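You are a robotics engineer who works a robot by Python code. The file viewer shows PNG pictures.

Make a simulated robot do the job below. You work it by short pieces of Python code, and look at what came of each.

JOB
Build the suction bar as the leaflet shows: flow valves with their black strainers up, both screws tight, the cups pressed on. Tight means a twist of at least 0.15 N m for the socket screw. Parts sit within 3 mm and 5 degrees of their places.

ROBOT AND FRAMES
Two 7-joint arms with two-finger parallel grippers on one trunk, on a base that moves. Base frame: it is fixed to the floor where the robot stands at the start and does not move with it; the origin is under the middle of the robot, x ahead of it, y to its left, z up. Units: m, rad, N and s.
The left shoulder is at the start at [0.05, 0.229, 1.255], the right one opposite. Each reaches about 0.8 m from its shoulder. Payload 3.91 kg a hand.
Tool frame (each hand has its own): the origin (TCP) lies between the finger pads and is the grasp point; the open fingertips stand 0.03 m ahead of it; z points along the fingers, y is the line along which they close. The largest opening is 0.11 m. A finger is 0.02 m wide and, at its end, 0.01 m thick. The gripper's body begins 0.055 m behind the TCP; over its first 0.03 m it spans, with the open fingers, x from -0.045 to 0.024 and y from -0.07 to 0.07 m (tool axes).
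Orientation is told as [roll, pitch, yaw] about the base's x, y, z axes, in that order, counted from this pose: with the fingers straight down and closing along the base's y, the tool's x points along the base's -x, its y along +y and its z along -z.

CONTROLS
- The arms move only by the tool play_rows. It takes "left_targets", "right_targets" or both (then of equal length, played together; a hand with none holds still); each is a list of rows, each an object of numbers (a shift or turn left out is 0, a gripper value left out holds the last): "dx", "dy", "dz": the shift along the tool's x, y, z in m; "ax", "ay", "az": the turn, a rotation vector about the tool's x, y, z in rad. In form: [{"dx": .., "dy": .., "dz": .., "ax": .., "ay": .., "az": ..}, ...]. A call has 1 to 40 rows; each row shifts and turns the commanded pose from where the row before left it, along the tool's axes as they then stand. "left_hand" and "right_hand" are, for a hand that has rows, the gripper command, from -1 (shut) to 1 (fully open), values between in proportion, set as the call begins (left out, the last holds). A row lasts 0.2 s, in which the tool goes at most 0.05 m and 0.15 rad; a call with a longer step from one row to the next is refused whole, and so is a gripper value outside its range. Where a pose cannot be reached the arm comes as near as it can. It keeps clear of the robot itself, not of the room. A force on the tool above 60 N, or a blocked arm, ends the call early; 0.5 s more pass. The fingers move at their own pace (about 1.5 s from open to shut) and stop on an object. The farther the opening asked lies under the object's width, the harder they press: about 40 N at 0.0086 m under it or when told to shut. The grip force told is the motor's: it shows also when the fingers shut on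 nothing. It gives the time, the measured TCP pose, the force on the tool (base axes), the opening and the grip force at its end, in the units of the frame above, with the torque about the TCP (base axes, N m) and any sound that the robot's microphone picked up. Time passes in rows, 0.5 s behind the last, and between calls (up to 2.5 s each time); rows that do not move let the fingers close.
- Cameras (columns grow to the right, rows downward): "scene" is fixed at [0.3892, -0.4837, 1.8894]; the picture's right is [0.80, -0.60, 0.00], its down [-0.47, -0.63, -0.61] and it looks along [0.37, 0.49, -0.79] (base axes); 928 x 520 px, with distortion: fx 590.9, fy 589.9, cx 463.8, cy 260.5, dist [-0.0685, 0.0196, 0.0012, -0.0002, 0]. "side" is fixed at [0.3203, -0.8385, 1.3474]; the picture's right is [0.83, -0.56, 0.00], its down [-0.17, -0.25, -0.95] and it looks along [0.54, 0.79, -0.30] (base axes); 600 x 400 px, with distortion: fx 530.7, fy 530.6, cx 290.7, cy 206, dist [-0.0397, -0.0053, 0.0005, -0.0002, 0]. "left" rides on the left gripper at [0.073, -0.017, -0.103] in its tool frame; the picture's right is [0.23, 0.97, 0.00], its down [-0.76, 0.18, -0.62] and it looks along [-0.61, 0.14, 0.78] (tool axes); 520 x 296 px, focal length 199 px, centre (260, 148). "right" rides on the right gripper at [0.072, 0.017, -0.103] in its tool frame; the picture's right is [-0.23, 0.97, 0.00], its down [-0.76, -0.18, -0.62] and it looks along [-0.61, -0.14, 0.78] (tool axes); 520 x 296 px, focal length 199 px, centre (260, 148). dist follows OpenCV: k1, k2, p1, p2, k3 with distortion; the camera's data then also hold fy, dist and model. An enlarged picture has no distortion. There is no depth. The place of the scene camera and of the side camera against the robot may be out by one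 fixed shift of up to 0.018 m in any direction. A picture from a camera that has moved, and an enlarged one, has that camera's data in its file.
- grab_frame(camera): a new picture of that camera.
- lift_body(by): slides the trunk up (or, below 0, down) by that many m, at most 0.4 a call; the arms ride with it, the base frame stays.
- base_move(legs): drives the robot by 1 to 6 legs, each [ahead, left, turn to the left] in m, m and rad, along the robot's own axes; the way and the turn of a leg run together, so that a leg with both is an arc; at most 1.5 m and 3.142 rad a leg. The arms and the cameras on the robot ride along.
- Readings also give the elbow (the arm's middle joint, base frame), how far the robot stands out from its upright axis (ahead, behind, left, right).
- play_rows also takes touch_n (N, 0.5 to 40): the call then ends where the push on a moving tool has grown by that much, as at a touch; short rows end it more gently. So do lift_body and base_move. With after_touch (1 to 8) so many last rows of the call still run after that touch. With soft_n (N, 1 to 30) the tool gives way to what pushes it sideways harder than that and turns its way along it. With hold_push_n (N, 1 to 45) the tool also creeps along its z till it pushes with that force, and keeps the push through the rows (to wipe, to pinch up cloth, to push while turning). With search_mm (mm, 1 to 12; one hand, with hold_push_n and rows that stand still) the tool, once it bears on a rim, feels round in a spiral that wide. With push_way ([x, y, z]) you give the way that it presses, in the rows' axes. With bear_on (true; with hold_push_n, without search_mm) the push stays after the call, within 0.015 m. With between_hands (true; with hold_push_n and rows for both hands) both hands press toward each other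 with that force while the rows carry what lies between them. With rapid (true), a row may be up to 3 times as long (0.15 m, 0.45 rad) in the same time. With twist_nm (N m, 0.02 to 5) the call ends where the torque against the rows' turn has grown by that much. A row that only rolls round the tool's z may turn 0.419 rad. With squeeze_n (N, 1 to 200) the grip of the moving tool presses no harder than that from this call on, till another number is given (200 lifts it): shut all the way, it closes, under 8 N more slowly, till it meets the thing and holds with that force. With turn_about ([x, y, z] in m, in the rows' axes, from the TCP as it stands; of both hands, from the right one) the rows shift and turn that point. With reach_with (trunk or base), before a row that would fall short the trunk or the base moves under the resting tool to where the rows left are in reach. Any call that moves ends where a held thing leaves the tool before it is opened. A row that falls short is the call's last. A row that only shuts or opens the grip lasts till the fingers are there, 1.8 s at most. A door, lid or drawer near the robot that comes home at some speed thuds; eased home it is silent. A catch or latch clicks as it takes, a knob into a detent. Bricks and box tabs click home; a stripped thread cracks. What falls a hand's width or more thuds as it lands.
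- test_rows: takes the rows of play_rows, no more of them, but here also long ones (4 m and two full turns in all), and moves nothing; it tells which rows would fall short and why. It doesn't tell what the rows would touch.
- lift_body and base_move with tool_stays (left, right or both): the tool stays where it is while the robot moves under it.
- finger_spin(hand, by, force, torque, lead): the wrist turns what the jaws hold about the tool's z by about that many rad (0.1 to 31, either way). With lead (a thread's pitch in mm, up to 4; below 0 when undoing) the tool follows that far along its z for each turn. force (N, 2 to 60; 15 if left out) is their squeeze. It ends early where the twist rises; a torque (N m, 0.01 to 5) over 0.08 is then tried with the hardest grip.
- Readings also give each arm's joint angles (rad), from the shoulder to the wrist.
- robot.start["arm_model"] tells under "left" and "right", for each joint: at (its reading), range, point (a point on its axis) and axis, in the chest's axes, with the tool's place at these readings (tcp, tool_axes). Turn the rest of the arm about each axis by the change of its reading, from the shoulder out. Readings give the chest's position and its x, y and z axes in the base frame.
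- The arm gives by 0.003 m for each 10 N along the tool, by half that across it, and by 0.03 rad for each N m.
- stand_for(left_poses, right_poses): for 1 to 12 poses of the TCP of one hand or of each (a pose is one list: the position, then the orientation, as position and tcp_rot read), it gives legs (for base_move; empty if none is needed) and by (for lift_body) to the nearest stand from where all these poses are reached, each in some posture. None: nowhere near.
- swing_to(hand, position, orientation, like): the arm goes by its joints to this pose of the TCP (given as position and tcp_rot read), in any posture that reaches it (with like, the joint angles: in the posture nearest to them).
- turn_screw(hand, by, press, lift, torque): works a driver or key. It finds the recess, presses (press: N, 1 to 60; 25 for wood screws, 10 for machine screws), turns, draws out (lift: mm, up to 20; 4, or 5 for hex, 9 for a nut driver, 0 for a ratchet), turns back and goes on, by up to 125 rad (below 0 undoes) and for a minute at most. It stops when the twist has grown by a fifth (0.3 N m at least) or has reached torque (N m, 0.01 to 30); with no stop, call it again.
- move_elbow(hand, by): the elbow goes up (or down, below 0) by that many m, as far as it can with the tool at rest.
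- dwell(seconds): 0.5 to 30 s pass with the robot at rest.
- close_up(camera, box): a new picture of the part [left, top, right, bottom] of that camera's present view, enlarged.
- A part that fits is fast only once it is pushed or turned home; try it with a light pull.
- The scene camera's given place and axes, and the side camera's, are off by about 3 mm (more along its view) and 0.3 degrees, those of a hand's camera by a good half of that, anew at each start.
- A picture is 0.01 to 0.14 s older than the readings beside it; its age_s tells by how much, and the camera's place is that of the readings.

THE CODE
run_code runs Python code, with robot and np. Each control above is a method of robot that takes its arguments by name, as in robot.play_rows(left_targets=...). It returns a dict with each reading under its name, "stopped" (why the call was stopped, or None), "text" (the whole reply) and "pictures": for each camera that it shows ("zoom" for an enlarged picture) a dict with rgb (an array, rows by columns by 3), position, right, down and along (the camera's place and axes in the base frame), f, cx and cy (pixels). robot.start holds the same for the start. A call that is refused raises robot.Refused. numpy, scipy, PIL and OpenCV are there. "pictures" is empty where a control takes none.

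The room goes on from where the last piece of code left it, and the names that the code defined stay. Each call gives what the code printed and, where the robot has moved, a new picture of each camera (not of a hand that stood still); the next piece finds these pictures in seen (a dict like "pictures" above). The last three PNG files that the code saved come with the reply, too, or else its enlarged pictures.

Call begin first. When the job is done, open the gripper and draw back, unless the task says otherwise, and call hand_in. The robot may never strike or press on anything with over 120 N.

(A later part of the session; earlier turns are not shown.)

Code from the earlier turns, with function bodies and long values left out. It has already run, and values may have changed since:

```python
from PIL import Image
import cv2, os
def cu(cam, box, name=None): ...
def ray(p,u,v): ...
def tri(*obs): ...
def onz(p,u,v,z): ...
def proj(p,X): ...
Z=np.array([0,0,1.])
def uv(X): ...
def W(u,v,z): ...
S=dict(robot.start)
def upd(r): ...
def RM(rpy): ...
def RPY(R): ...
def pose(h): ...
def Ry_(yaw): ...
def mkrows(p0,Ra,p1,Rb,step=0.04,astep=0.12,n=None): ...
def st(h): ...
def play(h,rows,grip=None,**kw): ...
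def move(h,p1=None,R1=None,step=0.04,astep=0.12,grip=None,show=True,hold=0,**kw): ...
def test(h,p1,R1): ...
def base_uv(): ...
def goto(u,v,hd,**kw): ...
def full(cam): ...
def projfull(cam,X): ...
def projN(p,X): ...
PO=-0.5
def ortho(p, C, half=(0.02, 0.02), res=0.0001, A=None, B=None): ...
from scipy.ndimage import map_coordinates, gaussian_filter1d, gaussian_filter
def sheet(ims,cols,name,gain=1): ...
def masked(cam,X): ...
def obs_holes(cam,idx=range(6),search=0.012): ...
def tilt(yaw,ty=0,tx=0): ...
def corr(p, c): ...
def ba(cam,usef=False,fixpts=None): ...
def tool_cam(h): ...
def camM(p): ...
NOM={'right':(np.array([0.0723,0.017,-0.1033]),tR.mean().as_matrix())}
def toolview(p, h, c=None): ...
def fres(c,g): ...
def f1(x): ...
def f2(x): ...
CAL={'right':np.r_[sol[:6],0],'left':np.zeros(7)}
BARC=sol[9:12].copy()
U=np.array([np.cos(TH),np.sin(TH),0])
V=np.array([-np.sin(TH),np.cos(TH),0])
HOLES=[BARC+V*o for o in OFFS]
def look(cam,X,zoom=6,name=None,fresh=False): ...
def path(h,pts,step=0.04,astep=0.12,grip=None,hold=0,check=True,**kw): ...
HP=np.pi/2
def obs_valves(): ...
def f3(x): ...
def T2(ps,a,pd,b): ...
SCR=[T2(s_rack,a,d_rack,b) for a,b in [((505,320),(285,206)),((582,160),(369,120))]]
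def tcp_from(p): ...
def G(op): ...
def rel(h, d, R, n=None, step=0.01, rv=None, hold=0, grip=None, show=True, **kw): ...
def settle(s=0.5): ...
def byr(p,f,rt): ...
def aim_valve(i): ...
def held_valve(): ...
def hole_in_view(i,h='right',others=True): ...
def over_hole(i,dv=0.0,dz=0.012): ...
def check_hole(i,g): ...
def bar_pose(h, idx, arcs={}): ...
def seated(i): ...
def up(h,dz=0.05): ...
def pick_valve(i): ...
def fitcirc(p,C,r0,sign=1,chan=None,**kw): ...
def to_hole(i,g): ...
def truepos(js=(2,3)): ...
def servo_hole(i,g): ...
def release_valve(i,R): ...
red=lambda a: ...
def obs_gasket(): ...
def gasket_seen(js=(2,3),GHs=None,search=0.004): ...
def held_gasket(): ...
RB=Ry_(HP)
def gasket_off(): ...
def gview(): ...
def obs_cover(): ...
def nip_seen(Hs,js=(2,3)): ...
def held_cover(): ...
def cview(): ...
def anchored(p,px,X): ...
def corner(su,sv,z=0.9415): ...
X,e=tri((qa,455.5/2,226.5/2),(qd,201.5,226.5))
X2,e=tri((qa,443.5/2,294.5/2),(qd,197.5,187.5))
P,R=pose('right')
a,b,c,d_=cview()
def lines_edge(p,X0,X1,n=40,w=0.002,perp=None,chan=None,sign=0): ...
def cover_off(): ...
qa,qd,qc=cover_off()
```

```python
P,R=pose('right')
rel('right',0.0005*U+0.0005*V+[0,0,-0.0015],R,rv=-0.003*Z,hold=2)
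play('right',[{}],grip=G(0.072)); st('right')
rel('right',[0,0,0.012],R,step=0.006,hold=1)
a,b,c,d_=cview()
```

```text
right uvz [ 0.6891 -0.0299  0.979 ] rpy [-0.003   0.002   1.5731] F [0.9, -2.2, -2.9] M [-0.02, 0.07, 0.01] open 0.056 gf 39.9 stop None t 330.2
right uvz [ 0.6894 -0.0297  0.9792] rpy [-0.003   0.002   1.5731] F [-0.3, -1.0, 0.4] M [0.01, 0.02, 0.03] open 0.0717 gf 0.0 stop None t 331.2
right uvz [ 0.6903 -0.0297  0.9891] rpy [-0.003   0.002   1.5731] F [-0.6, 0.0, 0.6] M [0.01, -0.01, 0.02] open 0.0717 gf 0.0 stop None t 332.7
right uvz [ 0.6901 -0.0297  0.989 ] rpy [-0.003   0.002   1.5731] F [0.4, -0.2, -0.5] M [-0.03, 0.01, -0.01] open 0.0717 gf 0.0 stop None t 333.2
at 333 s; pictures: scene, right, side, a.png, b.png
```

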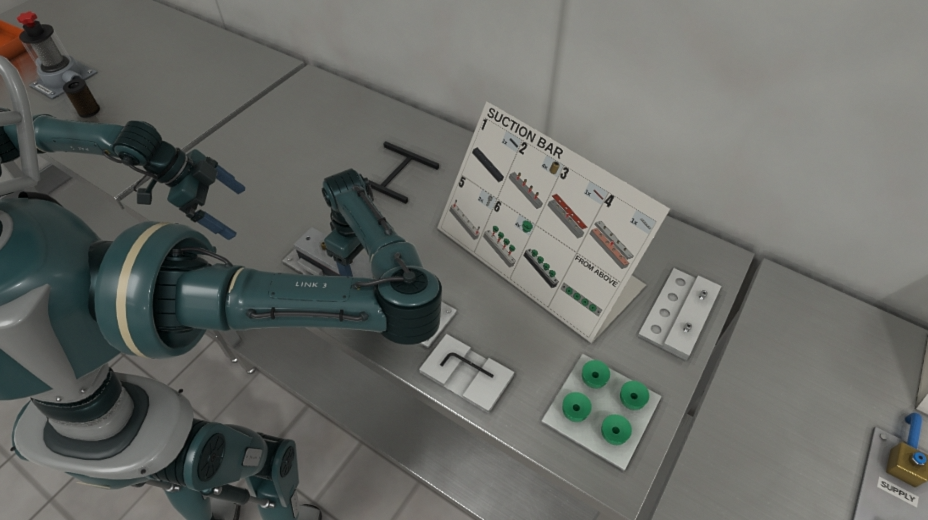

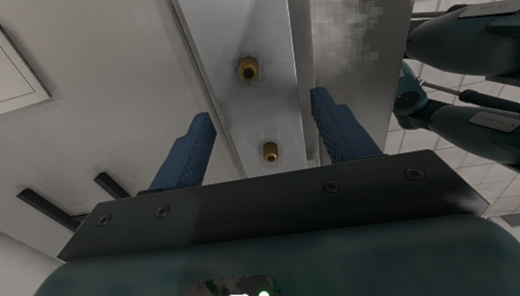

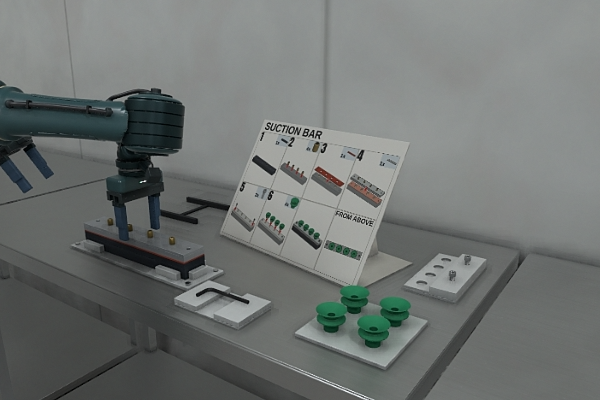

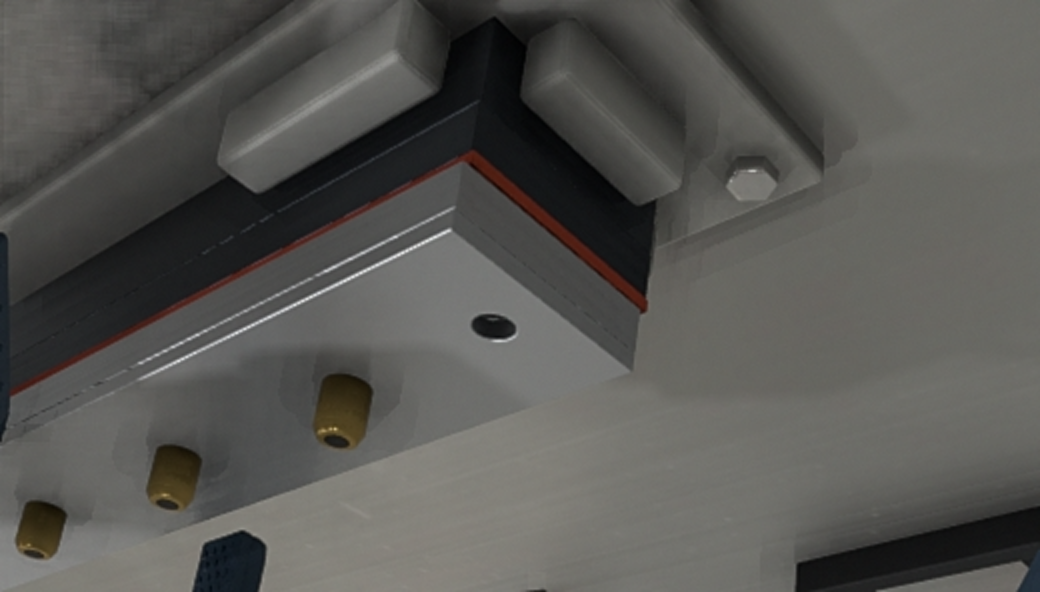

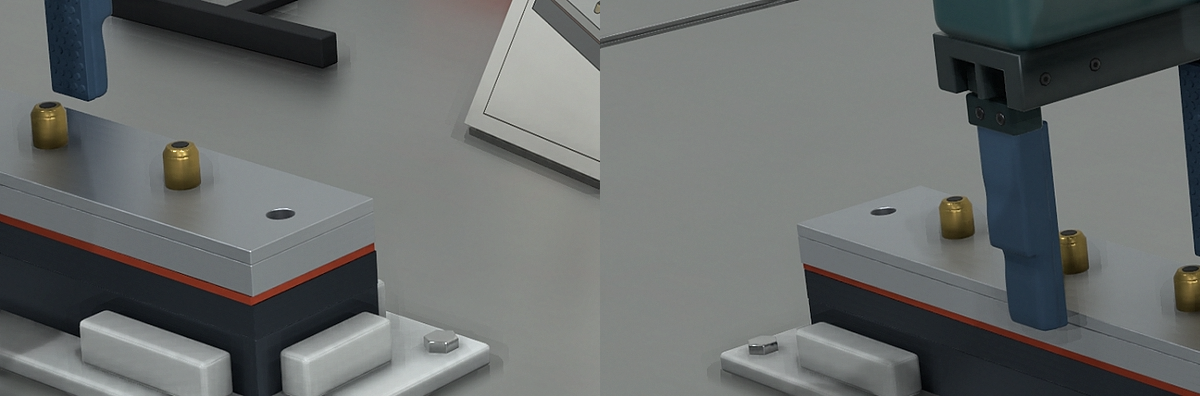

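```python
path('left',[(W(0.52,0.36,1.15),tilt(-0.6,-0.3))])
ZT=0.9415+0.0185
def camto(h,pos,R): return np.array(pos)-R@(NOM[h][0]+NOM[h][1]@CAL[h][:3])
def look_down(j,R):
    X=np.r_[HOLES[j][:2],ZT]
    path('right',[(camto('right',X+[0,0,0.19],R),R)],hold=1,step=0.025); settle(); full('right'); p=look('right',X,6)
    f=fitcirc(p,X,0.0047,search=0.003,dr=0.0008); print(j,'cam-hole',uv(p['position']-f['C'])*1000,'hole',uv(f['C']-X)*1000,f['r'],f['q'])
    o=ortho(p,f['C'],(0.009,0.009),0.00004); return (255*(o/255.)**0.5).astype(np.uint8),p,f
rel('right',[0,0,0.05],pose('right')[1],step=0.02)
RD=tilt(0.6,0.3)
o0,p0_,f0=look_down(0,RD); o5,p5_,f5=look_down(5,RD)
sheet([o0,o5],2,'a.png',1.3)
```

```text
left uvz [0.5196 0.3591 1.1495] rpy [ 0.002  -0.305  -0.5949] F [-0.1, -0.3, -0.2] M [-0.02, -0.05, -0.02] open 0.1102 gf 0.1 stop None t 334.7
   elbow [0.3415 0.6565 1.2777] q [1.646, 0.63, -1.365, 2.225, -1.536, 1.477, -2.566]
right uvz [ 0.69   -0.0288  1.0391] rpy [-0.004   0.002   1.5731] F [0.7, 0.7, 0.4] M [0.02, 0.02, 0.01] open 0.0717 gf 0.0 stop None t 335.8
right uvz [0.7276 0.1228 1.0374] rpy [-0.001   0.301   0.5961] F [-0.2, 0.2, -0.1] M [0.01, 0.0, 0.01] open 0.0717 gf 0.1 stop None t 338.1
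   elbow [ 0.6585 -0.1227  1.2042] q [1.323, 0.831, -1.337, 1.658, 1.597, -1.873, 0.681]
0 cam-hole [  0.8723   1.1721 193.3841] hole [-2.1338 -1.2739  0.    ] 0.004893691692030737 0.7361111111111112
right uvz [ 0.732  -0.1687  1.0324] rpy [0.001  0.3    0.5981] F [-0.8, 0.2, 0.0] M [0.01, 0.02, -0.02] open 0.0717 gf 0.0 stop None t 341.4
   elbow [ 0.5232 -0.2884  1.2517] q [1.227, 1.566, -1.353, 1.728, 1.552, -1.745, 0.007]
5 cam-hole [  4.1919  -0.7224 188.3787] hole [-1.2053  0.7342  0.    ] 0.004882362966419222 1.0
at 342 s; pictures: scene, right, left, side, a.png
```

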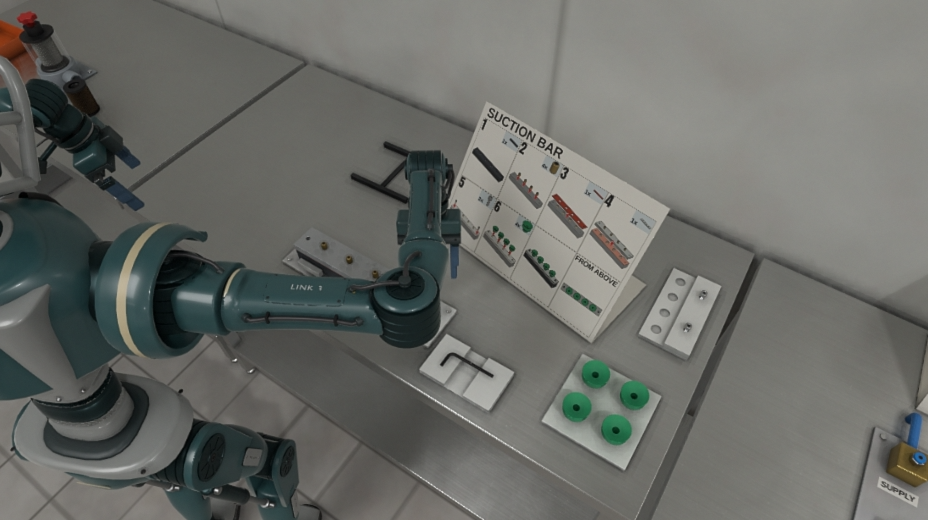

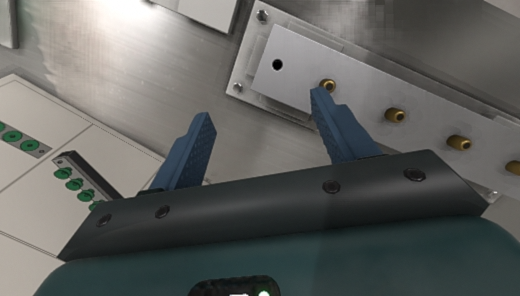

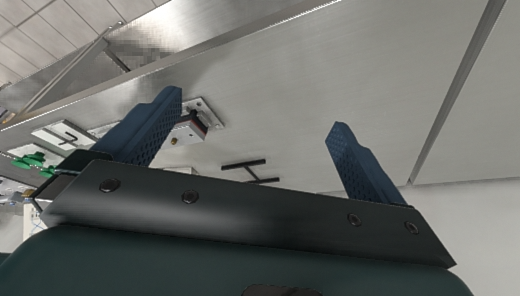

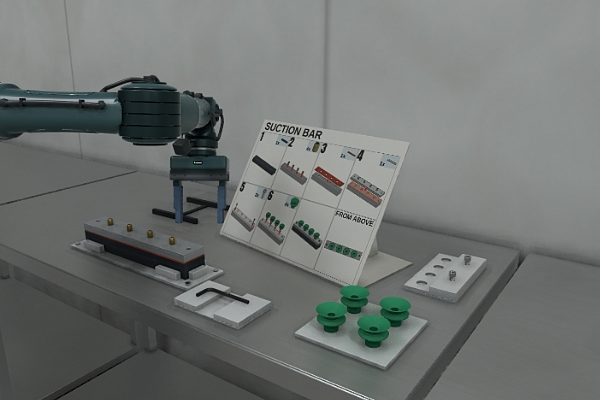

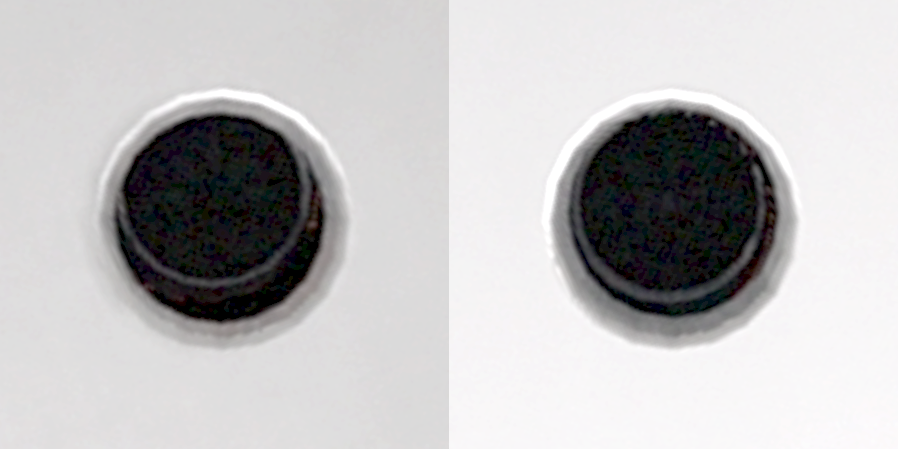

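```python
def pinch(vo,force=40):
    X=np.r_[(BARC+vo*V)[:2],0.963]
    path('right',[(X+[0,0,0.07],RB)],grip=G(0.074),step=0.025)
    path('right',[(X+[0,0,0.035],RB)],step=0.01,hold=1)
    r=path('right',[(X,RB)],step=0.005,hold=1,touch_n=4); assert not r['stopped']
    play('right',[{}],grip=-1,squeeze_n=force); settle(1); st('right')
    play('right',[{}],grip=G(0.074)); st('right')
    rel('right',[0,0,0.075],pose('right')[1],step=0.015)
pinch(0.125)
o0,p0_,f0=look_down(0,RD); o5,p5_,f5=look_down(5,RD)
sheet([o0,o5],2,'a.png',1.3)
```

```text
right uvz [0.6903 0.0925 1.0335] rpy [-0.001   0.003   1.5761] F [0.2, 0.5, -0.3] M [0.01, -0.01, 0.0] open 0.0734 gf 0.0 stop None t 344.6
   elbow [ 0.6227 -0.1985  1.216 ] q [1.285, 1.11, -1.349, 2.093, 1.442, -1.606, -0.168]
right uvz [0.6898 0.0961 0.9977] rpy [-0.001   0.001   1.5741] F [0.1, 0.2, 0.5] M [-0.01, -0.03, 0.0] open 0.0734 gf 0.0 stop None t 345.7
   elbow [ 0.6217 -0.195   1.2043] q [1.213, 1.091, -1.386, 2.07, 1.363, -1.534, -0.166]
right uvz [0.6909 0.0953 0.9615] rpy [0.001  0.002  1.5611] F [0.3, -1.0, 0.6] M [-0.04, 0.02, 0.0] open 0.0734 gf 0.1 stop None t 347.5
   elbow [ 0.6225 -0.1951  1.1916] q [1.145, 1.079, -1.419, 2.033, 1.292, -1.461, -0.168]
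right uvz [0.6905 0.0953 0.9616] rpy [ 0.003  -0.004   1.5641] F [-0.5, 0.9, -0.2] M [0.11, -0.14, 0.01] open 0.0559 gf 40.1 stop None t 349.7
right uvz [0.691  0.0945 0.9625] rpy [ 0.003  -0.004   1.5641] F [-0.6, 0.3, 0.3] M [0.0, 0.0, 0.03] open 0.0739 gf 0.0 stop None t 350.5
right uvz [0.6889 0.0941 1.0379] rpy [ 0.003  -0.004   1.5641] F [-0.3, -0.7, -0.4] M [0.01, -0.03, -0.01] open 0.0739 gf 0.0 stop None t 351.9
right uvz [0.7299 0.1238 1.0349] rpy [-0.002   0.299   0.6001] F [0.1, -0.2, 0.7] M [0.02, 0.01, 0.0] open 0.0739 gf 0.0 stop None t 354.2
   elbow [ 0.661  -0.1231  1.2091] q [1.349, 0.833, -1.384, 1.655, 1.607, -1.843, 0.674]
0 cam-hole [  0.304    2.1221 190.2849] hole [-0.806  -1.3311  0.    ] 0.004868399799252147 0.8611111111111112
right uvz [ 0.7305 -0.1684  1.0355] rpy [-0.002   0.298   0.6031] F [0.2, 0.0, -0.5] M [-0.04, 0.04, 0.01] open 0.0739 gf 0.1 stop None t 357.7
   elbow [ 0.5227 -0.2924  1.2529] q [1.206, 1.573, -1.326, 1.745, 1.553, -1.751, 0.012]
5 cam-hole [  1.1362   0.3328 191.6898] hole [-1.59    1.2997  0.    ] 0.004910403321905627 1.0
at 358 s; pictures: scene, side, a.png
```

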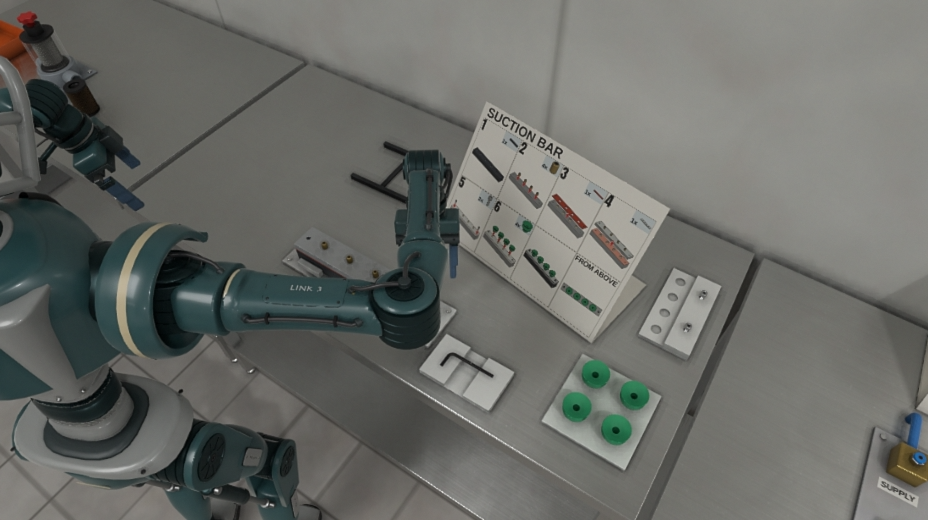

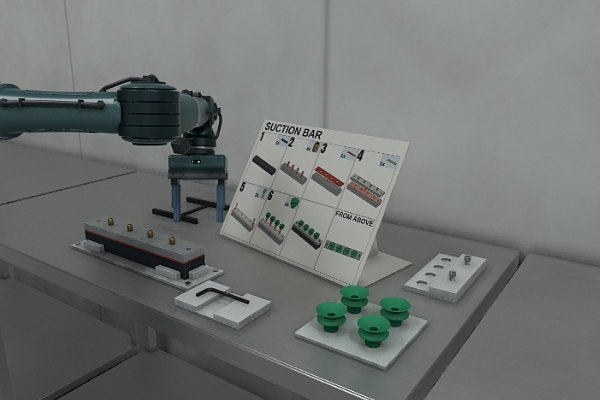

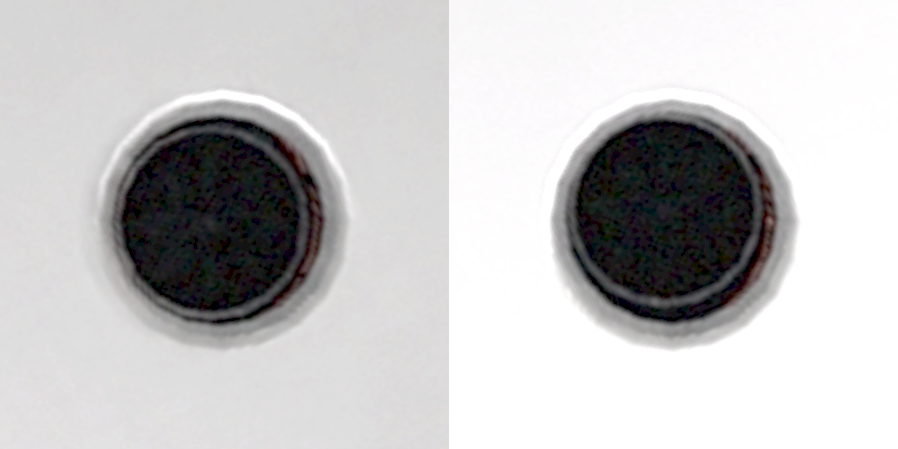

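```python
pinch(-0.125)
o5,p5_,f5=look_down(5,RD); o0,p0_,f0=look_down(0,RD)
sheet([o0,o5],2,'a.png',1.3)
```

```text
right uvz [ 0.6896 -0.1531  1.0327] rpy [-0.001   0.005   1.5681] F [-0.8, -0.3, -0.6] M [-0.04, 0.0, 0.02] open 0.0739 gf 0.0 stop None t 360.3
   elbow [ 0.4439 -0.3206  1.2786] q [1.201, 1.852, -1.377, 2.068, 1.578, -1.381, -0.902]
right uvz [ 0.6899 -0.1574  0.9985] rpy [ 0.005  -0.003   1.5661] F [-0.3, 0.0, 0.2] M [0.02, 0.03, -0.02] open 0.0739 gf 0.0 stop None t 361.5
   elbow [ 0.4543 -0.317   1.2791] q [1.148, 1.824, -1.449, 2.037, 1.539, -1.269, -0.902]
right uvz [ 0.6924 -0.1533  0.9619] rpy [-0.001  -0.002   1.5711] F [-0.1, 0.6, 0.2] M [0.0, 0.03, -0.01] open 0.0739 gf 0.2 stop None t 363.5
   elbow [ 0.466  -0.3139  1.2755] q [1.094, 1.777, -1.511, 2.009, 1.482, -1.159, -0.88]
right uvz [ 0.6908 -0.1542  0.961 ] rpy [ 0.     -0.002   1.5711] F [-1.8, -1.9, 0.2] M [0.03, -0.03, -0.01] open 0.056 gf 40.0 stop None t 365.7
right uvz [ 0.6919 -0.1535  0.961 ] rpy [ 0.     -0.002   1.5711] F [-0.3, -0.1, -0.6] M [0.0, -0.01, -0.02] open 0.0738 gf 0.1 stop None t 366.3
right uvz [ 0.6889 -0.1539  1.0358] rpy [-0.001  -0.002   1.5711] F [-0.3, -0.8, 0.2] M [-0.03, 0.01, -0.01] open 0.0738 gf 0.0 stop None t 367.7
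right uvz [ 0.73   -0.1683  1.0361] rpy [-0.004   0.299   0.5991] F [0.8, 0.3, -0.9] M [0.0, -0.02, -0.01] open 0.0738 gf 0.0 stop None t 370.2
   elbow [ 0.5213 -0.292   1.25  ] q [1.159, 1.573, -1.264, 1.745, 1.555, -1.768, 0.014]
5 cam-hole [  1.3112  -0.235  192.6892] hole [1.5288 0.1049 0.    ] 0.00489225627375716 1.0
right uvz [0.7273 0.1253 1.0331] rpy [0.005  0.301  0.6031] F [0.8, -0.3, -0.4] M [0.02, 0.0, 0.05] open 0.0738 gf 0.1 stop None t 373.6
   elbow [ 0.659  -0.1217  1.2056] q [1.333, 0.831, -1.361, 1.656, 1.604, -1.852, 0.674]
0 cam-hole [ -0.7297   2.7024 189.3848] hole [-0.2804 -1.8107  0.    ] 0.004836509677001748 0.8055555555555556
at 374 s; pictures: scene, right, side, a.png
```

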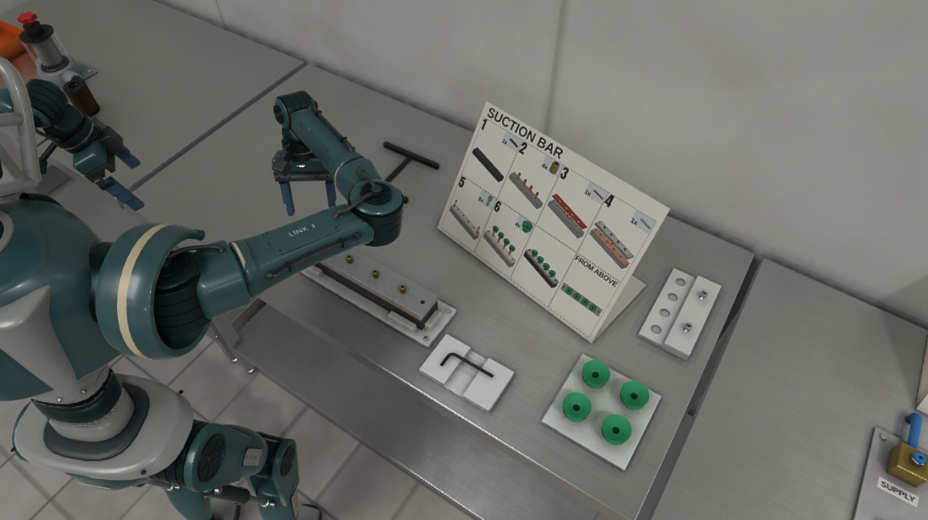

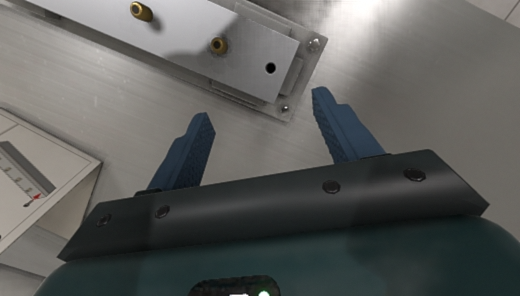

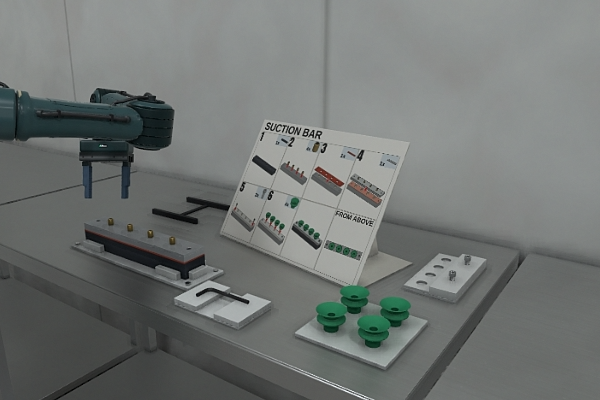

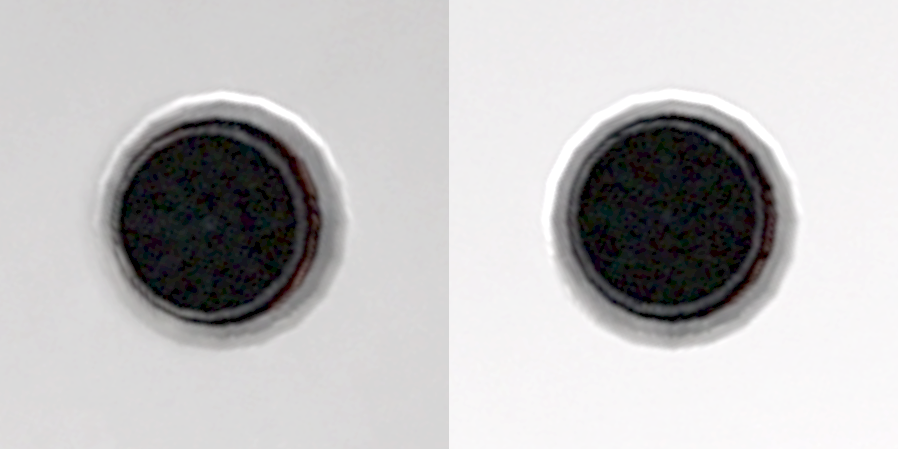

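```python
def robo(x,y,z):
    bx,by,h=S['robot x, y, heading']; return np.array([bx+x*np.cos(h)-y*np.sin(h),by+x*np.sin(h)+y*np.cos(h),z])
def park_left(): path('left',[(robo(0.30,0.26,1.18),RM([0,0,S['robot x, y, heading'][2]]))])
park_left()
path('right',[(robo(0.37,-0.20,1.10),RM([0,0,S['robot x, y, heading'][2]+0.6]))])
goto(0.235,-0.40,np.radians(40)); goto(0.28,-0.40,np.radians(40)); st('right')
path('right',[(W(0.73,-0.60,1.07),RB),(W(0.975,-0.64,1.02),RB)],grip=1,hold=2)
settle(); full('right')
ims=[look('right',X,6)['rgb'] for X in SCR]; sheet(ims,2,'a.png')
```

```text
left uvz [0.3862 0.5288 1.1836] rpy [-0.005  -0.001   0.4431] F [0.7, -0.3, 0.5] M [-0.05, 0.03, 0.03] open 0.1102 gf 0.0 stop None t 376.3
   elbow [0.1583 0.7021 1.2818] q [1.752, 1.237, -1.269, 2.332, -1.19, 1.861, -1.979]
right uvz [0.6474 0.1389 1.1033] rpy [-0.002  -0.003   1.0421] F [0.2, -1.0, -0.5] M [-0.01, 0.03, -0.01] open 0.0738 gf 0.1 stop None t 377.8
   elbow [ 0.6472 -0.1577  1.2269] q [1.403, 0.951, -1.234, 2.171, 1.6, -1.789, 0.606]
base [ 0.2404 -0.3956  0.6881] None [0.419, 0.295, 0.579, 0.535]
base [ 0.2783 -0.398   0.6971] None [0.419, 0.295, 0.579, 0.535]
right uvz [ 0.6909 -0.3187  1.1026] rpy [ 0.     -0.003   1.2971] F [-0.4, 1.1, 0.0] M [-0.01, 0.02, 0.01] open 0.0738 gf 0.0 stop None t 385.0
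right uvz [ 0.9728 -0.6382  1.0205] rpy [ 0.001  -0.      1.5731] F [0.0, 0.5, 0.0] M [0.02, 0.02, -0.02] open 0.1102 gf 0.1 stop None t 388.5
   elbow [ 0.6976 -0.7477  1.2376] q [1.183, 1.485, -1.285, 1.236, 1.574, -1.464, -1.129]
at 389 s; pictures: scene, right, left, side, a.png
```

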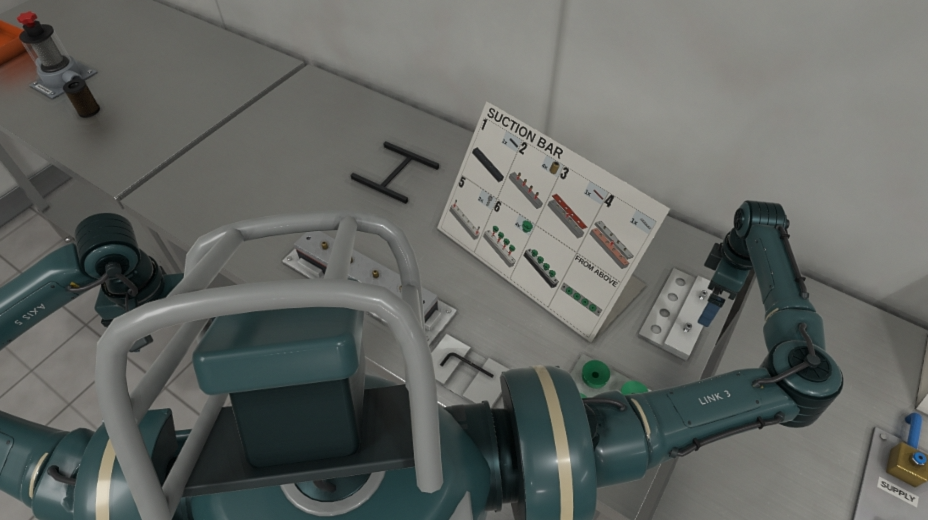

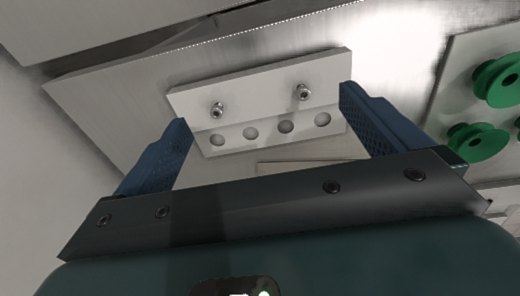

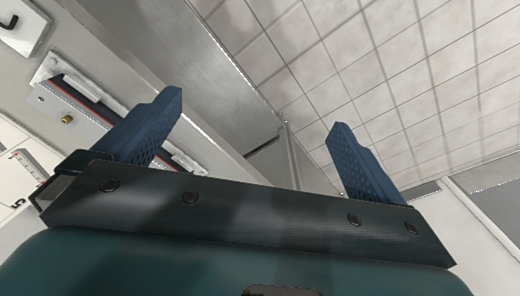

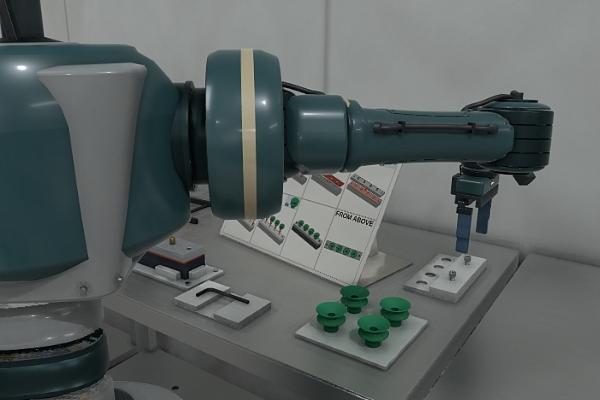

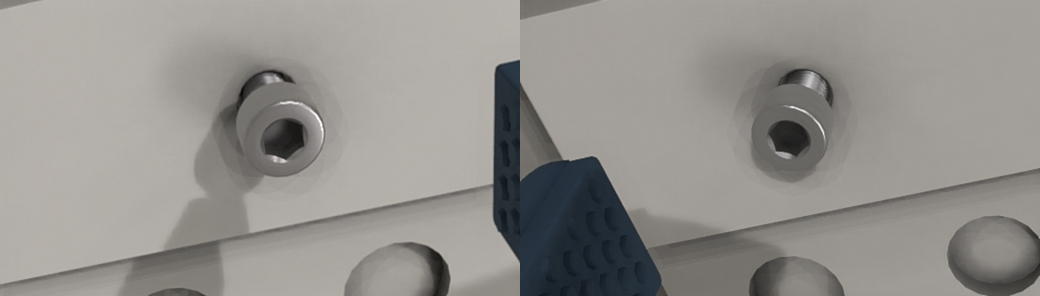

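```python
from scipy.optimize import minimize
def fithex(p,C,af=0.0063,search=0.003,fix=False):
    res=0.00004; H=search+0.006
    o=ortho(p,C,(H,H),res); g=gaussian_filter(o.astype(float).mean(2),2.0); n=g.shape[0]; c0=(n-1)/2
    gy,gx=np.gradient(g); t=np.linspace(-0.42,0.42,9)
    def sc(cx,cy,an,w):
        a=an+np.arange(6)*np.pi/3; nx,ny=np.cos(a)[:,None],np.sin(a)[:,None]; L=w/np.sqrt(3)/res
        x=cx[...,None,None]+nx*w/2/res-ny*t*L; y=cy[...,None,None]+ny*w/2/res+nx*t*L
        v=map_coordinates(gx,[y,x],order=1)*nx+map_coordinates(gy,[y,x],order=1)*ny
        return np.sqrt(np.abs(v.mean(-1))+1e-6).mean(-1)+0.15*np.clip(v.mean(-1),-1,1).mean(-1)
    k=np.arange(-search,search,0.00012)/res+c0; CX,CY=np.meshgrid(k,k); best=(-9,)
    for an in np.radians(np.arange(0,60,5)):
        s=sc(CX,CY,an,af); i=np.unravel_index(s.argmax(),s.shape)
        if s[i]>best[0]: best=(s[i],CX[i],CY[i],an)
    r=minimize(lambda x:-sc(np.array(x[0]),np.array(x[1]),x[2]/50,af if fix else x[3]*res),[best[1],best[2],best[3]*50,af/res],method='Nelder-Mead',options=dict(initial_simplex=np.array([best[1],best[2],best[3]*50,af/res])+np.r_[np.zeros((1,4)),2*np.eye(4)]))
    cx,cy,an,w=r.x; an/=50; w=af if fix else w*res
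    X=np.array(C)-(cx-c0)*res*V-(cy-c0)*res*U
    im=o.copy(); pts=np.array([[cx+w/np.sqrt(3)/res*np.cos(an+np.pi/6+i*np.pi/3),cy+w/np.sqrt(3)/res*np.sin(an+np.pi/6+i*np.pi/3)] for i in range(6)])
    for q in pts: cv2.circle(im,(int(q[0]),int(q[1])),2,(255,0,0),-1)
    cv2.circle(im,(int(cx),int(cy)),int(0.0065/res),(0,255,0),1)
    nrm=-np.cos(an)*V-np.sin(an)*U; ang=np.arctan2(nrm@V,nrm@U)%(np.pi/3)   # a flat's normal, from +u
    return dict(C=X,af=w,ang=ang,score=-r.fun,im=im,px=proj(p,X))
GS=np.array([0,0,0.023])
def aim_screw(X,G_=GS):
    settle(); full('right'); p=look('right',X,6); f=fithex(p,X); P,R=tcp_from(p); d=f['C']-(P+R@G_)
    print('screw',uv(f['C']),round(f['af']*1000,3),round(np.degrees(f['ang']),1),round(f['score'],2),'to go',uv(d)*1000); return d,R,p,f
ob=[];ims=[]
d,R,p,f=aim_screw(SCR[1]); ob.append((p,*f['px'])); ims.append(f['im'])
path('right',[(W(1.02,-0.585,1.0),tilt(HP,0.0))],hold=1,step=0.02,grip=G(0.032)); d,R,p,f=aim_screw(SCR[1]); ob.append((p,*f['px'])); ims.append(f['im'])
path('right',[(SCR[1]-RB@GS+[0,0,0.025],RB)],hold=1,step=0.01); d,R,p,f=aim_screw(SCR[1]); ob.append((p,*f['px'])); ims.append(f['im'])
X,e=tri(*ob); print(uv(X),e); sheet(ims,3,'a.png')
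```

```text
screw [ 1.0222 -0.6191  0.9398] 6.12 0.0 2.58 to go [ 50.4804  17.9003 -58.1069]
right uvz [ 1.0224 -0.5858  0.9993] rpy [ 0.005  -0.005   1.5691] F [0.0, -0.2, -0.1] M [-0.04, 0.02, 0.03] open 0.0319 gf 0.2 stop None t 390.7
   elbow [ 0.7393 -0.6819  1.2196] q [1.319, 1.225, -1.401, 0.927, 1.548, -1.471, -1.18]
screw [ 1.0245 -0.6201  0.9398] 6.092 0.0 3.04 to go [  2.7411 -33.4249 -37.9258]
right uvz [ 1.0235 -0.6213  0.9883] rpy [0.     0.004  1.5731] F [0.0, 0.3, -0.9] M [0.01, -0.01, -0.01] open 0.0319 gf 0.0 stop None t 392.4
   elbow [ 0.7334 -0.6909  1.2261] q [1.288, 1.253, -1.428, 0.869, 1.581, -1.419, -1.265]
screw [ 1.0252 -0.6192  0.9398] 6.102 0.3 2.61 to go [  0.2181   0.8509 -26.7685]
[ 1.0247 -0.6181  0.9362] [np.float64(1.33), np.float64(1.19), np.float64(0.99)]
at 393 s; pictures: scene, right, side, a.png
```

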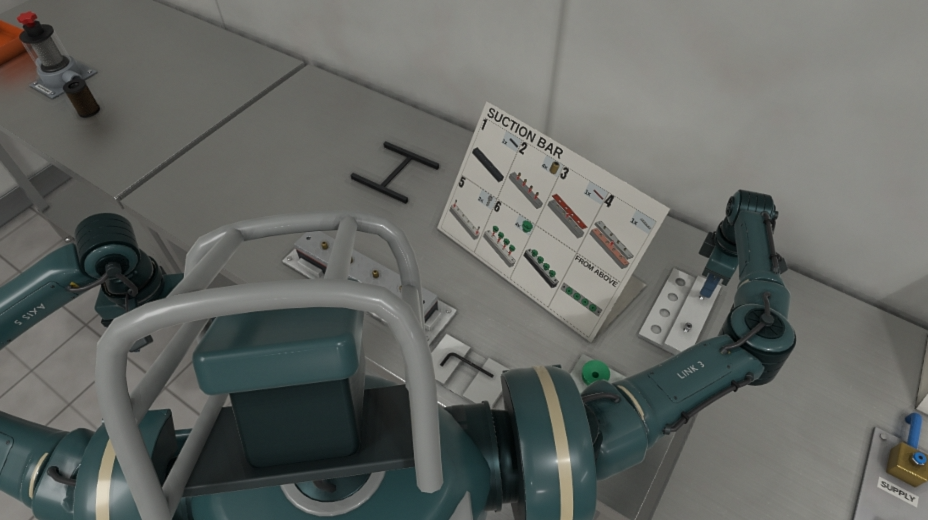

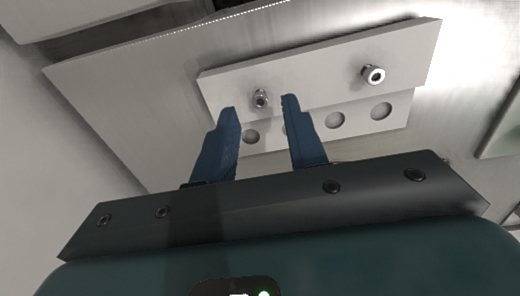

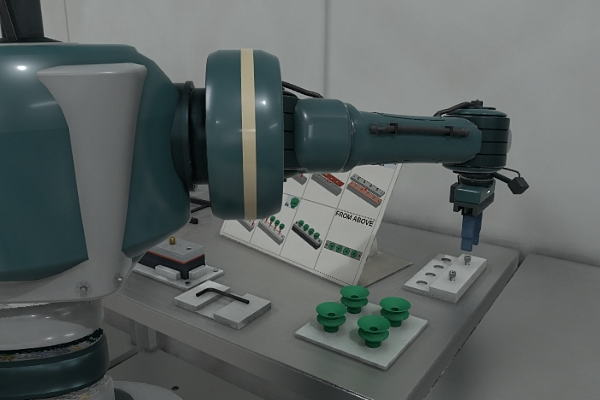

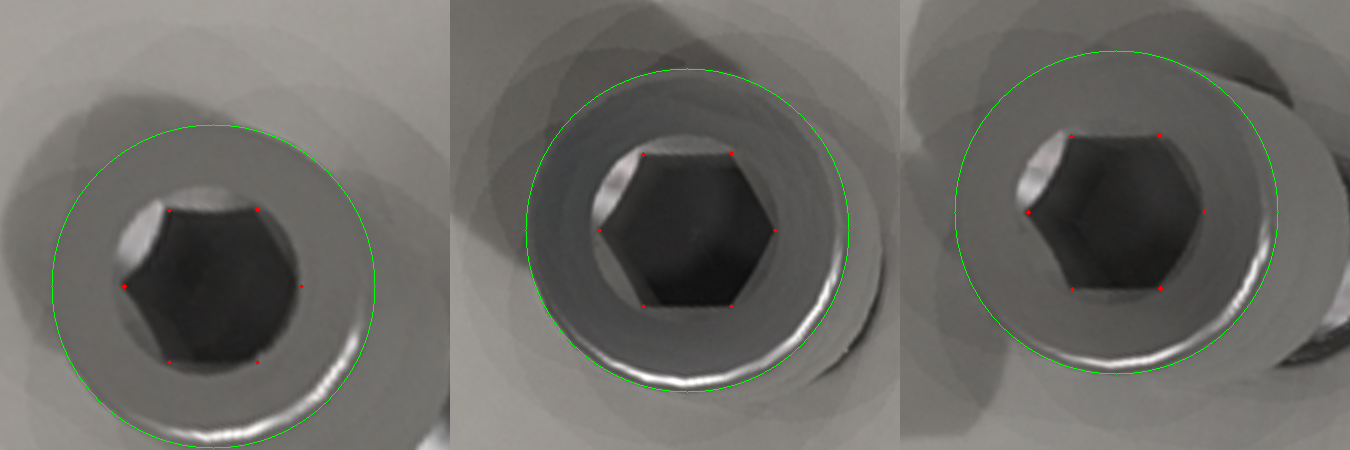

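```python
SCR=[W(0.9351,-0.6200,0.9387),W(1.0245,-0.6192,0.9387)]
def pick_screw(i):
    d,R,p,f=aim_screw(SCR[i])
    r=rel('right',d+[0,0,0.008],R,step=0.005,touch_n=5,hold=1); assert not r['stopped']
    for k in range(4):
        d,R,p,f=aim_screw(SCR[i])
        if np.linalg.norm(d[:2])<0.0006 and abs(d[2])<0.001: break
        r=rel('right',d,R,step=0.004,touch_n=5,hold=1,show=False); assert not r['stopped']
    play('right',[{}],grip=-1,squeeze_n=20); st('right'); assert 0.011<S['right_opening']<0.014
    d,R,p,f=aim_screw(SCR[i]); gs=GS+R.T@d; print('in hand',gs)
    r=rel('right',[0,0,0.02],R,step=0.003,hold=0); rel('right',[0,0,0.015],R,step=0.005,hold=1)
    return gs
gs=pick_screw(1)
settle(); full('right'); P,R=pose('right'); a=look('right',P+R@gs-[0,0,0.015],6); b=look('side',P+R@gs-[0,0,0.015],6,fresh=True); sheet([a['rgb'],b['rgb']],2,'a.png',1.3)
```

```text
screw [ 1.0253 -0.6187  0.9387] 6.126 0.2 2.6 to go [  0.3042   1.3275 -27.9011]
right uvz [ 1.0254 -0.6185  0.9691] rpy [0.     0.004  1.5711] F [-0.1, -0.1, -0.1] M [0.01, 0.03, -0.01] open 0.0319 gf 0.0 stop None t 394.8
screw [ 1.0256 -0.6192  0.9387] 6.12 0.0 2.57 to go [-1.1839 -1.0336 -7.7243]
screw [ 1.0252 -0.6204  0.9387] 6.16 0.0 2.46 to go [-0.1242 -0.3483 -0.9505]
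right uvz [ 1.0249 -0.6195  0.9613] rpy [0.     0.004  1.5711] F [0.1, 1.3, 0.5] M [0.01, -0.01, -0.02] open 0.012 gf 17.6 stop None t 398.1
screw [ 1.0253 -0.6203  0.9387] 6.158 0.2 2.15 to go [-0.1291 -0.3579 -0.9608]
in hand [0.0004 0.0001 0.024 ]
right uvz [ 1.0254 -0.6178  0.9812] rpy [0.     0.004  1.5731] F [0.3, 0.5, 0.1] M [-0.02, -0.02, -0.04] open 0.012 gf 18.3 stop None t 400.4
right uvz [ 1.0237 -0.6186  0.996 ] rpy [0.     0.004  1.5711] F [-0.6, -0.4, 0.9] M [0.01, 0.01, -0.02] open 0.012 gf 18.1 stop None t 401.3
at 402 s; pictures: scene, right, side, a.png
```

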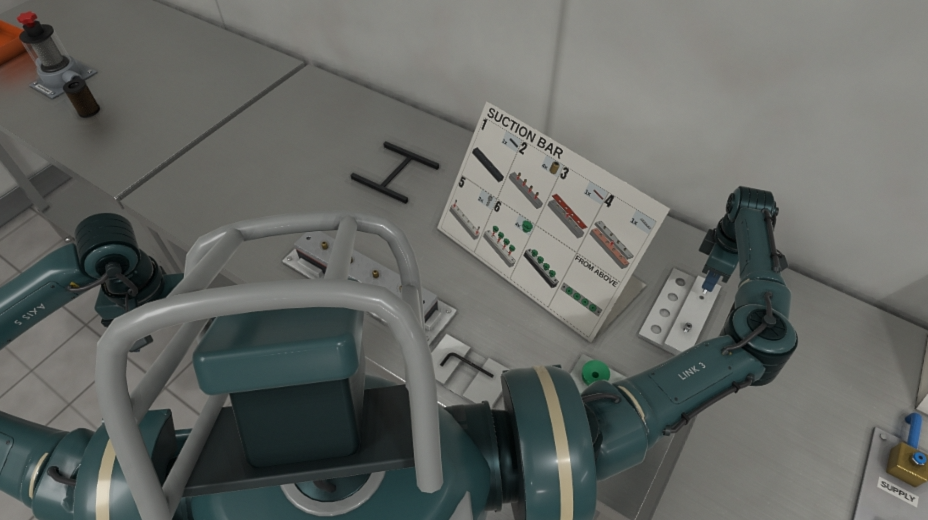

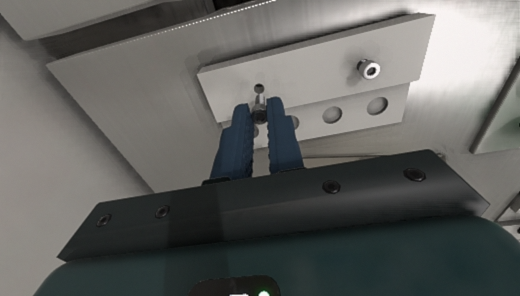

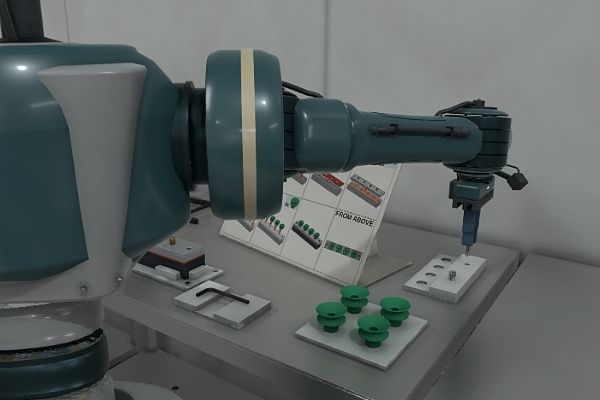

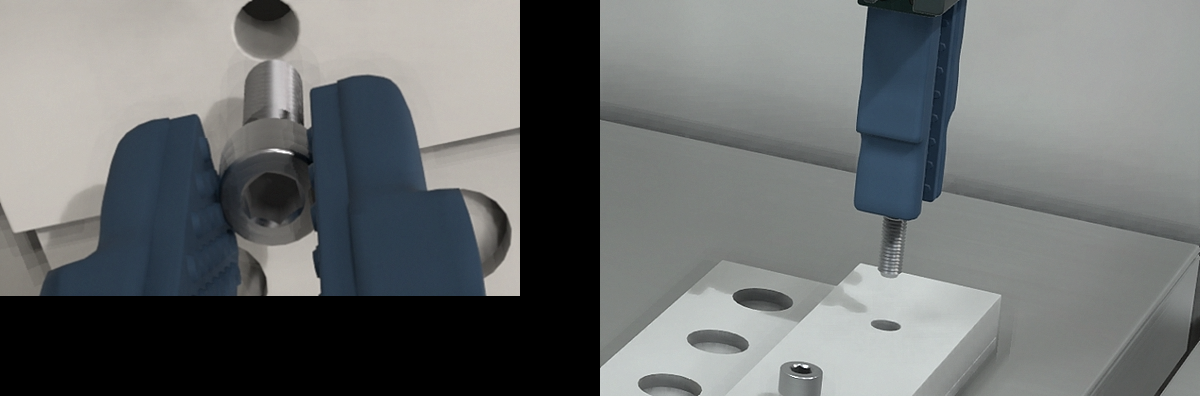

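```python
LS=0.0325
CH5=[np.r_[(HOLES[j]-0.0003*V)[:2],ZT] for j in range(6)]
def screw_in_hand():
    settle(); full('right'); P,R=pose('right'); p=look('right',P+R@gs-[0,0,0.012],6); P,R=tcp_from(p)
    f=fithex(p,P+R@gs,search=0.0012); print('head in hand',R.T@(f['C']-P),f['af'],f['score']); return p,P,R,f
def overlay(p,circs,name='a.png',gain=1.3):
    im=cv2.resize(np.clip(p['rgb']*gain,0,255).astype(np.uint8),None,fx=2,fy=2,interpolation=cv2.INTER_CUBIC)
    for c,rr,col in circs:
        for t in np.linspace(0,6.283,32):
            q=proj(p,c+rr*(np.cos(t)*U+np.sin(t)*V))*2; cv2.circle(im,(int(q[0]),int(q[1])),1,col,-1)
    Image.fromarray(im).save(name)
def hole_off(j,arc=None):
    settle(); full('right'); P,R=pose('right'); p=look('right',CH5[j]+[0,0,0.008],6); P,R=tcp_from(p)
    f=fitcirc(p,CH5[j],0.00485,search=0.003,dr=0.0007,arc=arc,fixr=True); tip=P+R@(gs+[0,0,LS]); d=f['C']-tip
    print('hole',uv(f['C']-CH5[j])*1000,round(f['q'],2),'tip to hole',uv(d)*1000)
    overlay(p,[(f['C'],0.00485,(255,0,0)),(tip+[0,0,0.0007],0.004,(0,255,0)),(P+R@gs,0.0065,(0,255,0))]); return d,R
path('right',[(W(1.0,-0.64,1.04),RB),(W(0.74,-0.60,1.06),RB),(W(0.72,-0.45,1.06),RB),(CH5[5]+[0,0,0.0565+0.035],RB)],step=0.03)
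path('right',[(CH5[5]+0.003*V+[0,0,0.0565+0.016],RB)],step=0.005,hold=1)
screw_in_hand(); d,R=hole_off(5)
```

```text
right uvz [ 0.6918 -0.1749  1.0499] rpy [-0.002   0.      1.5721] F [-1.2, 0.4, -0.1] M [0.01, -0.01, -0.02] open 0.012 gf 18.6 stop None t 407.7
   elbow [ 0.7623 -0.4656  1.2122] q [1.421, 0.51, -1.41, 1.71, 1.45, -1.674, 0.309]
right uvz [ 0.6889 -0.1756  1.033 ] rpy [-0.002  -0.002   1.5721] F [0.0, -0.7, 0.8] M [-0.04, -0.01, 0.02] open 0.012 gf 18.0 stop None t 408.8
   elbow [ 0.7616 -0.4679  1.2054] q [1.389, 0.508, -1.426, 1.71, 1.421, -1.648, 0.311]
head in hand [0.0003 0.0001 0.024 ] 0.006132447260816475 1.9161197689932776
hole [1.8215 1.133  0.    ] 0.69 tip to hole [  1.2835   0.3023 -17.1194]
at 410 s; pictures: scene, right, side, a.png
```

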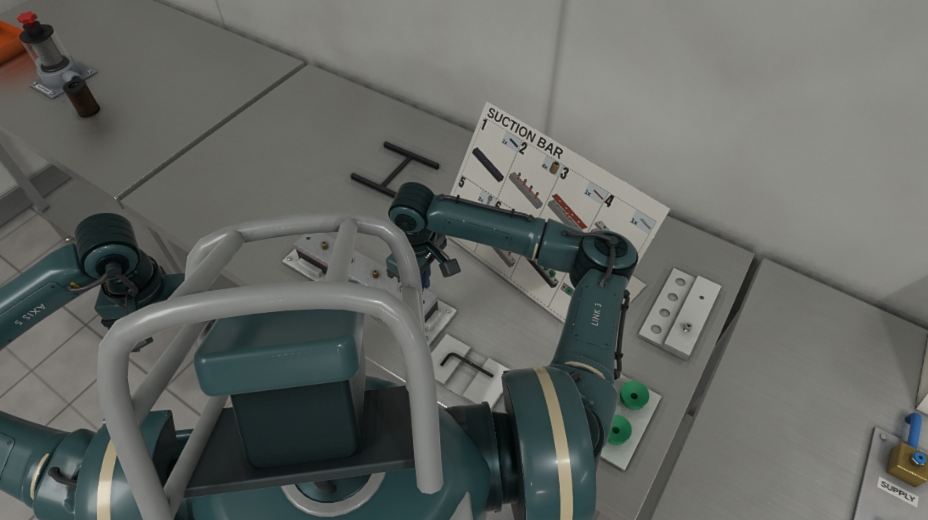

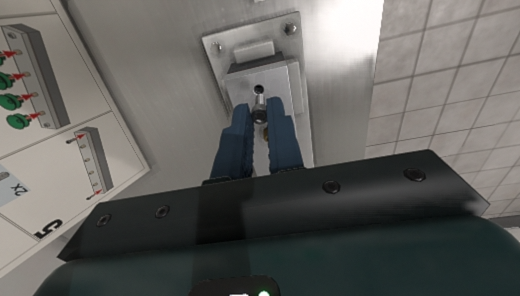

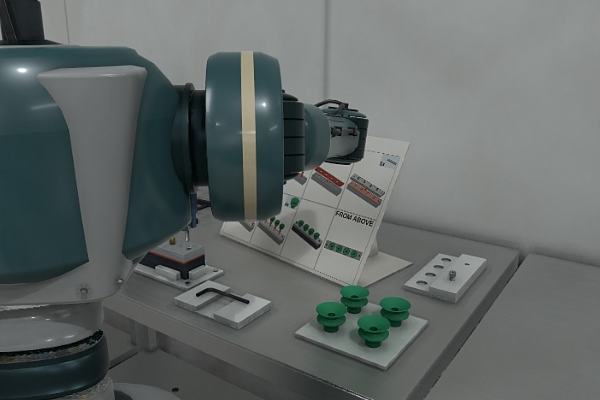

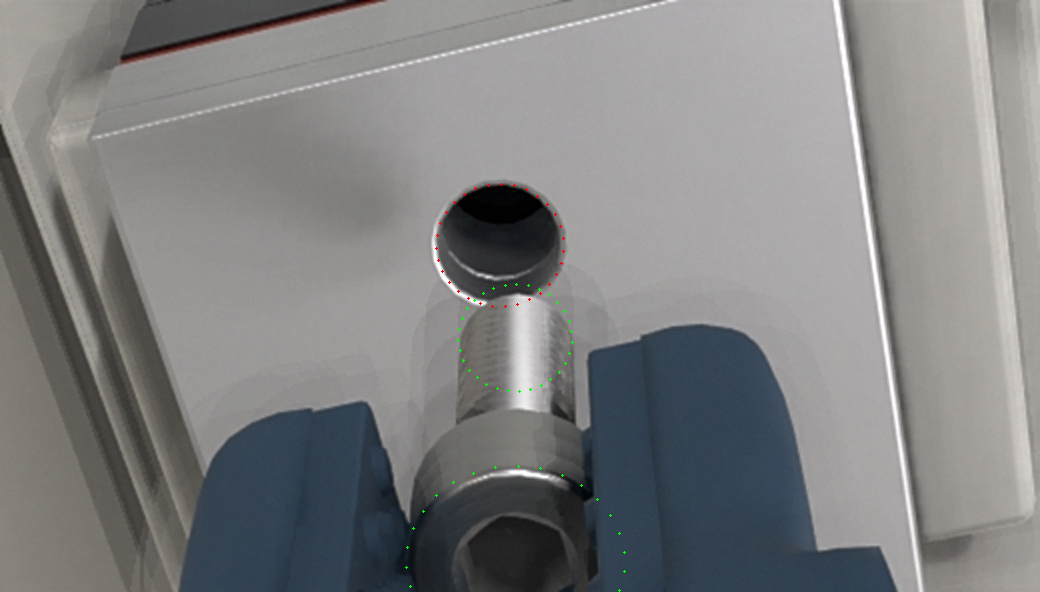

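```python
rel('right',d+[0,0,0.004]-0.0004*V,R,step=0.004,hold=1,touch_n=3)
d,R=hole_off(5,arc=(-np.pi/2-1.5,-np.pi/2+1.5))
q=look('side',CH5[5]+[0,0,0.01],6,fresh=True); c=proj(q,CH5[5]+[0,0,0.01]); x0,y0=int(c[0])-75,int(c[1])-75
Image.fromarray(cv2.resize(q['rgb'][y0:y0+150,x0:x0+150],None,fx=5,fy=5,interpolation=cv2.INTER_CUBIC)).save('b.png'); print(x0,y0,proj(q,CH5[5]),proj(q,CH5[5]+[0,0,0.01]),proj(q,CH5[5]+0.001*V),proj(q,CH5[5]+0.001*U))
```

```text
right uvz [ 0.6913 -0.1765  1.0199] rpy [ 0.     -0.002   1.5721] F [0.4, 0.0, 0.2] M [-0.02, -0.02, 0.03] open 0.012 gf 18.6 stop None t 411.0
hole [0.7869 2.4922 0.    ] 1.0 tip to hole [ 0.2028  1.7634 -6.4415]
211 151 [288.3597 254.8754] [286.7314 226.8472] [286.2358 254.218 ] [290.5491 253.9667]
at 412 s; pictures: scene, right, side, a.png, b.png
```

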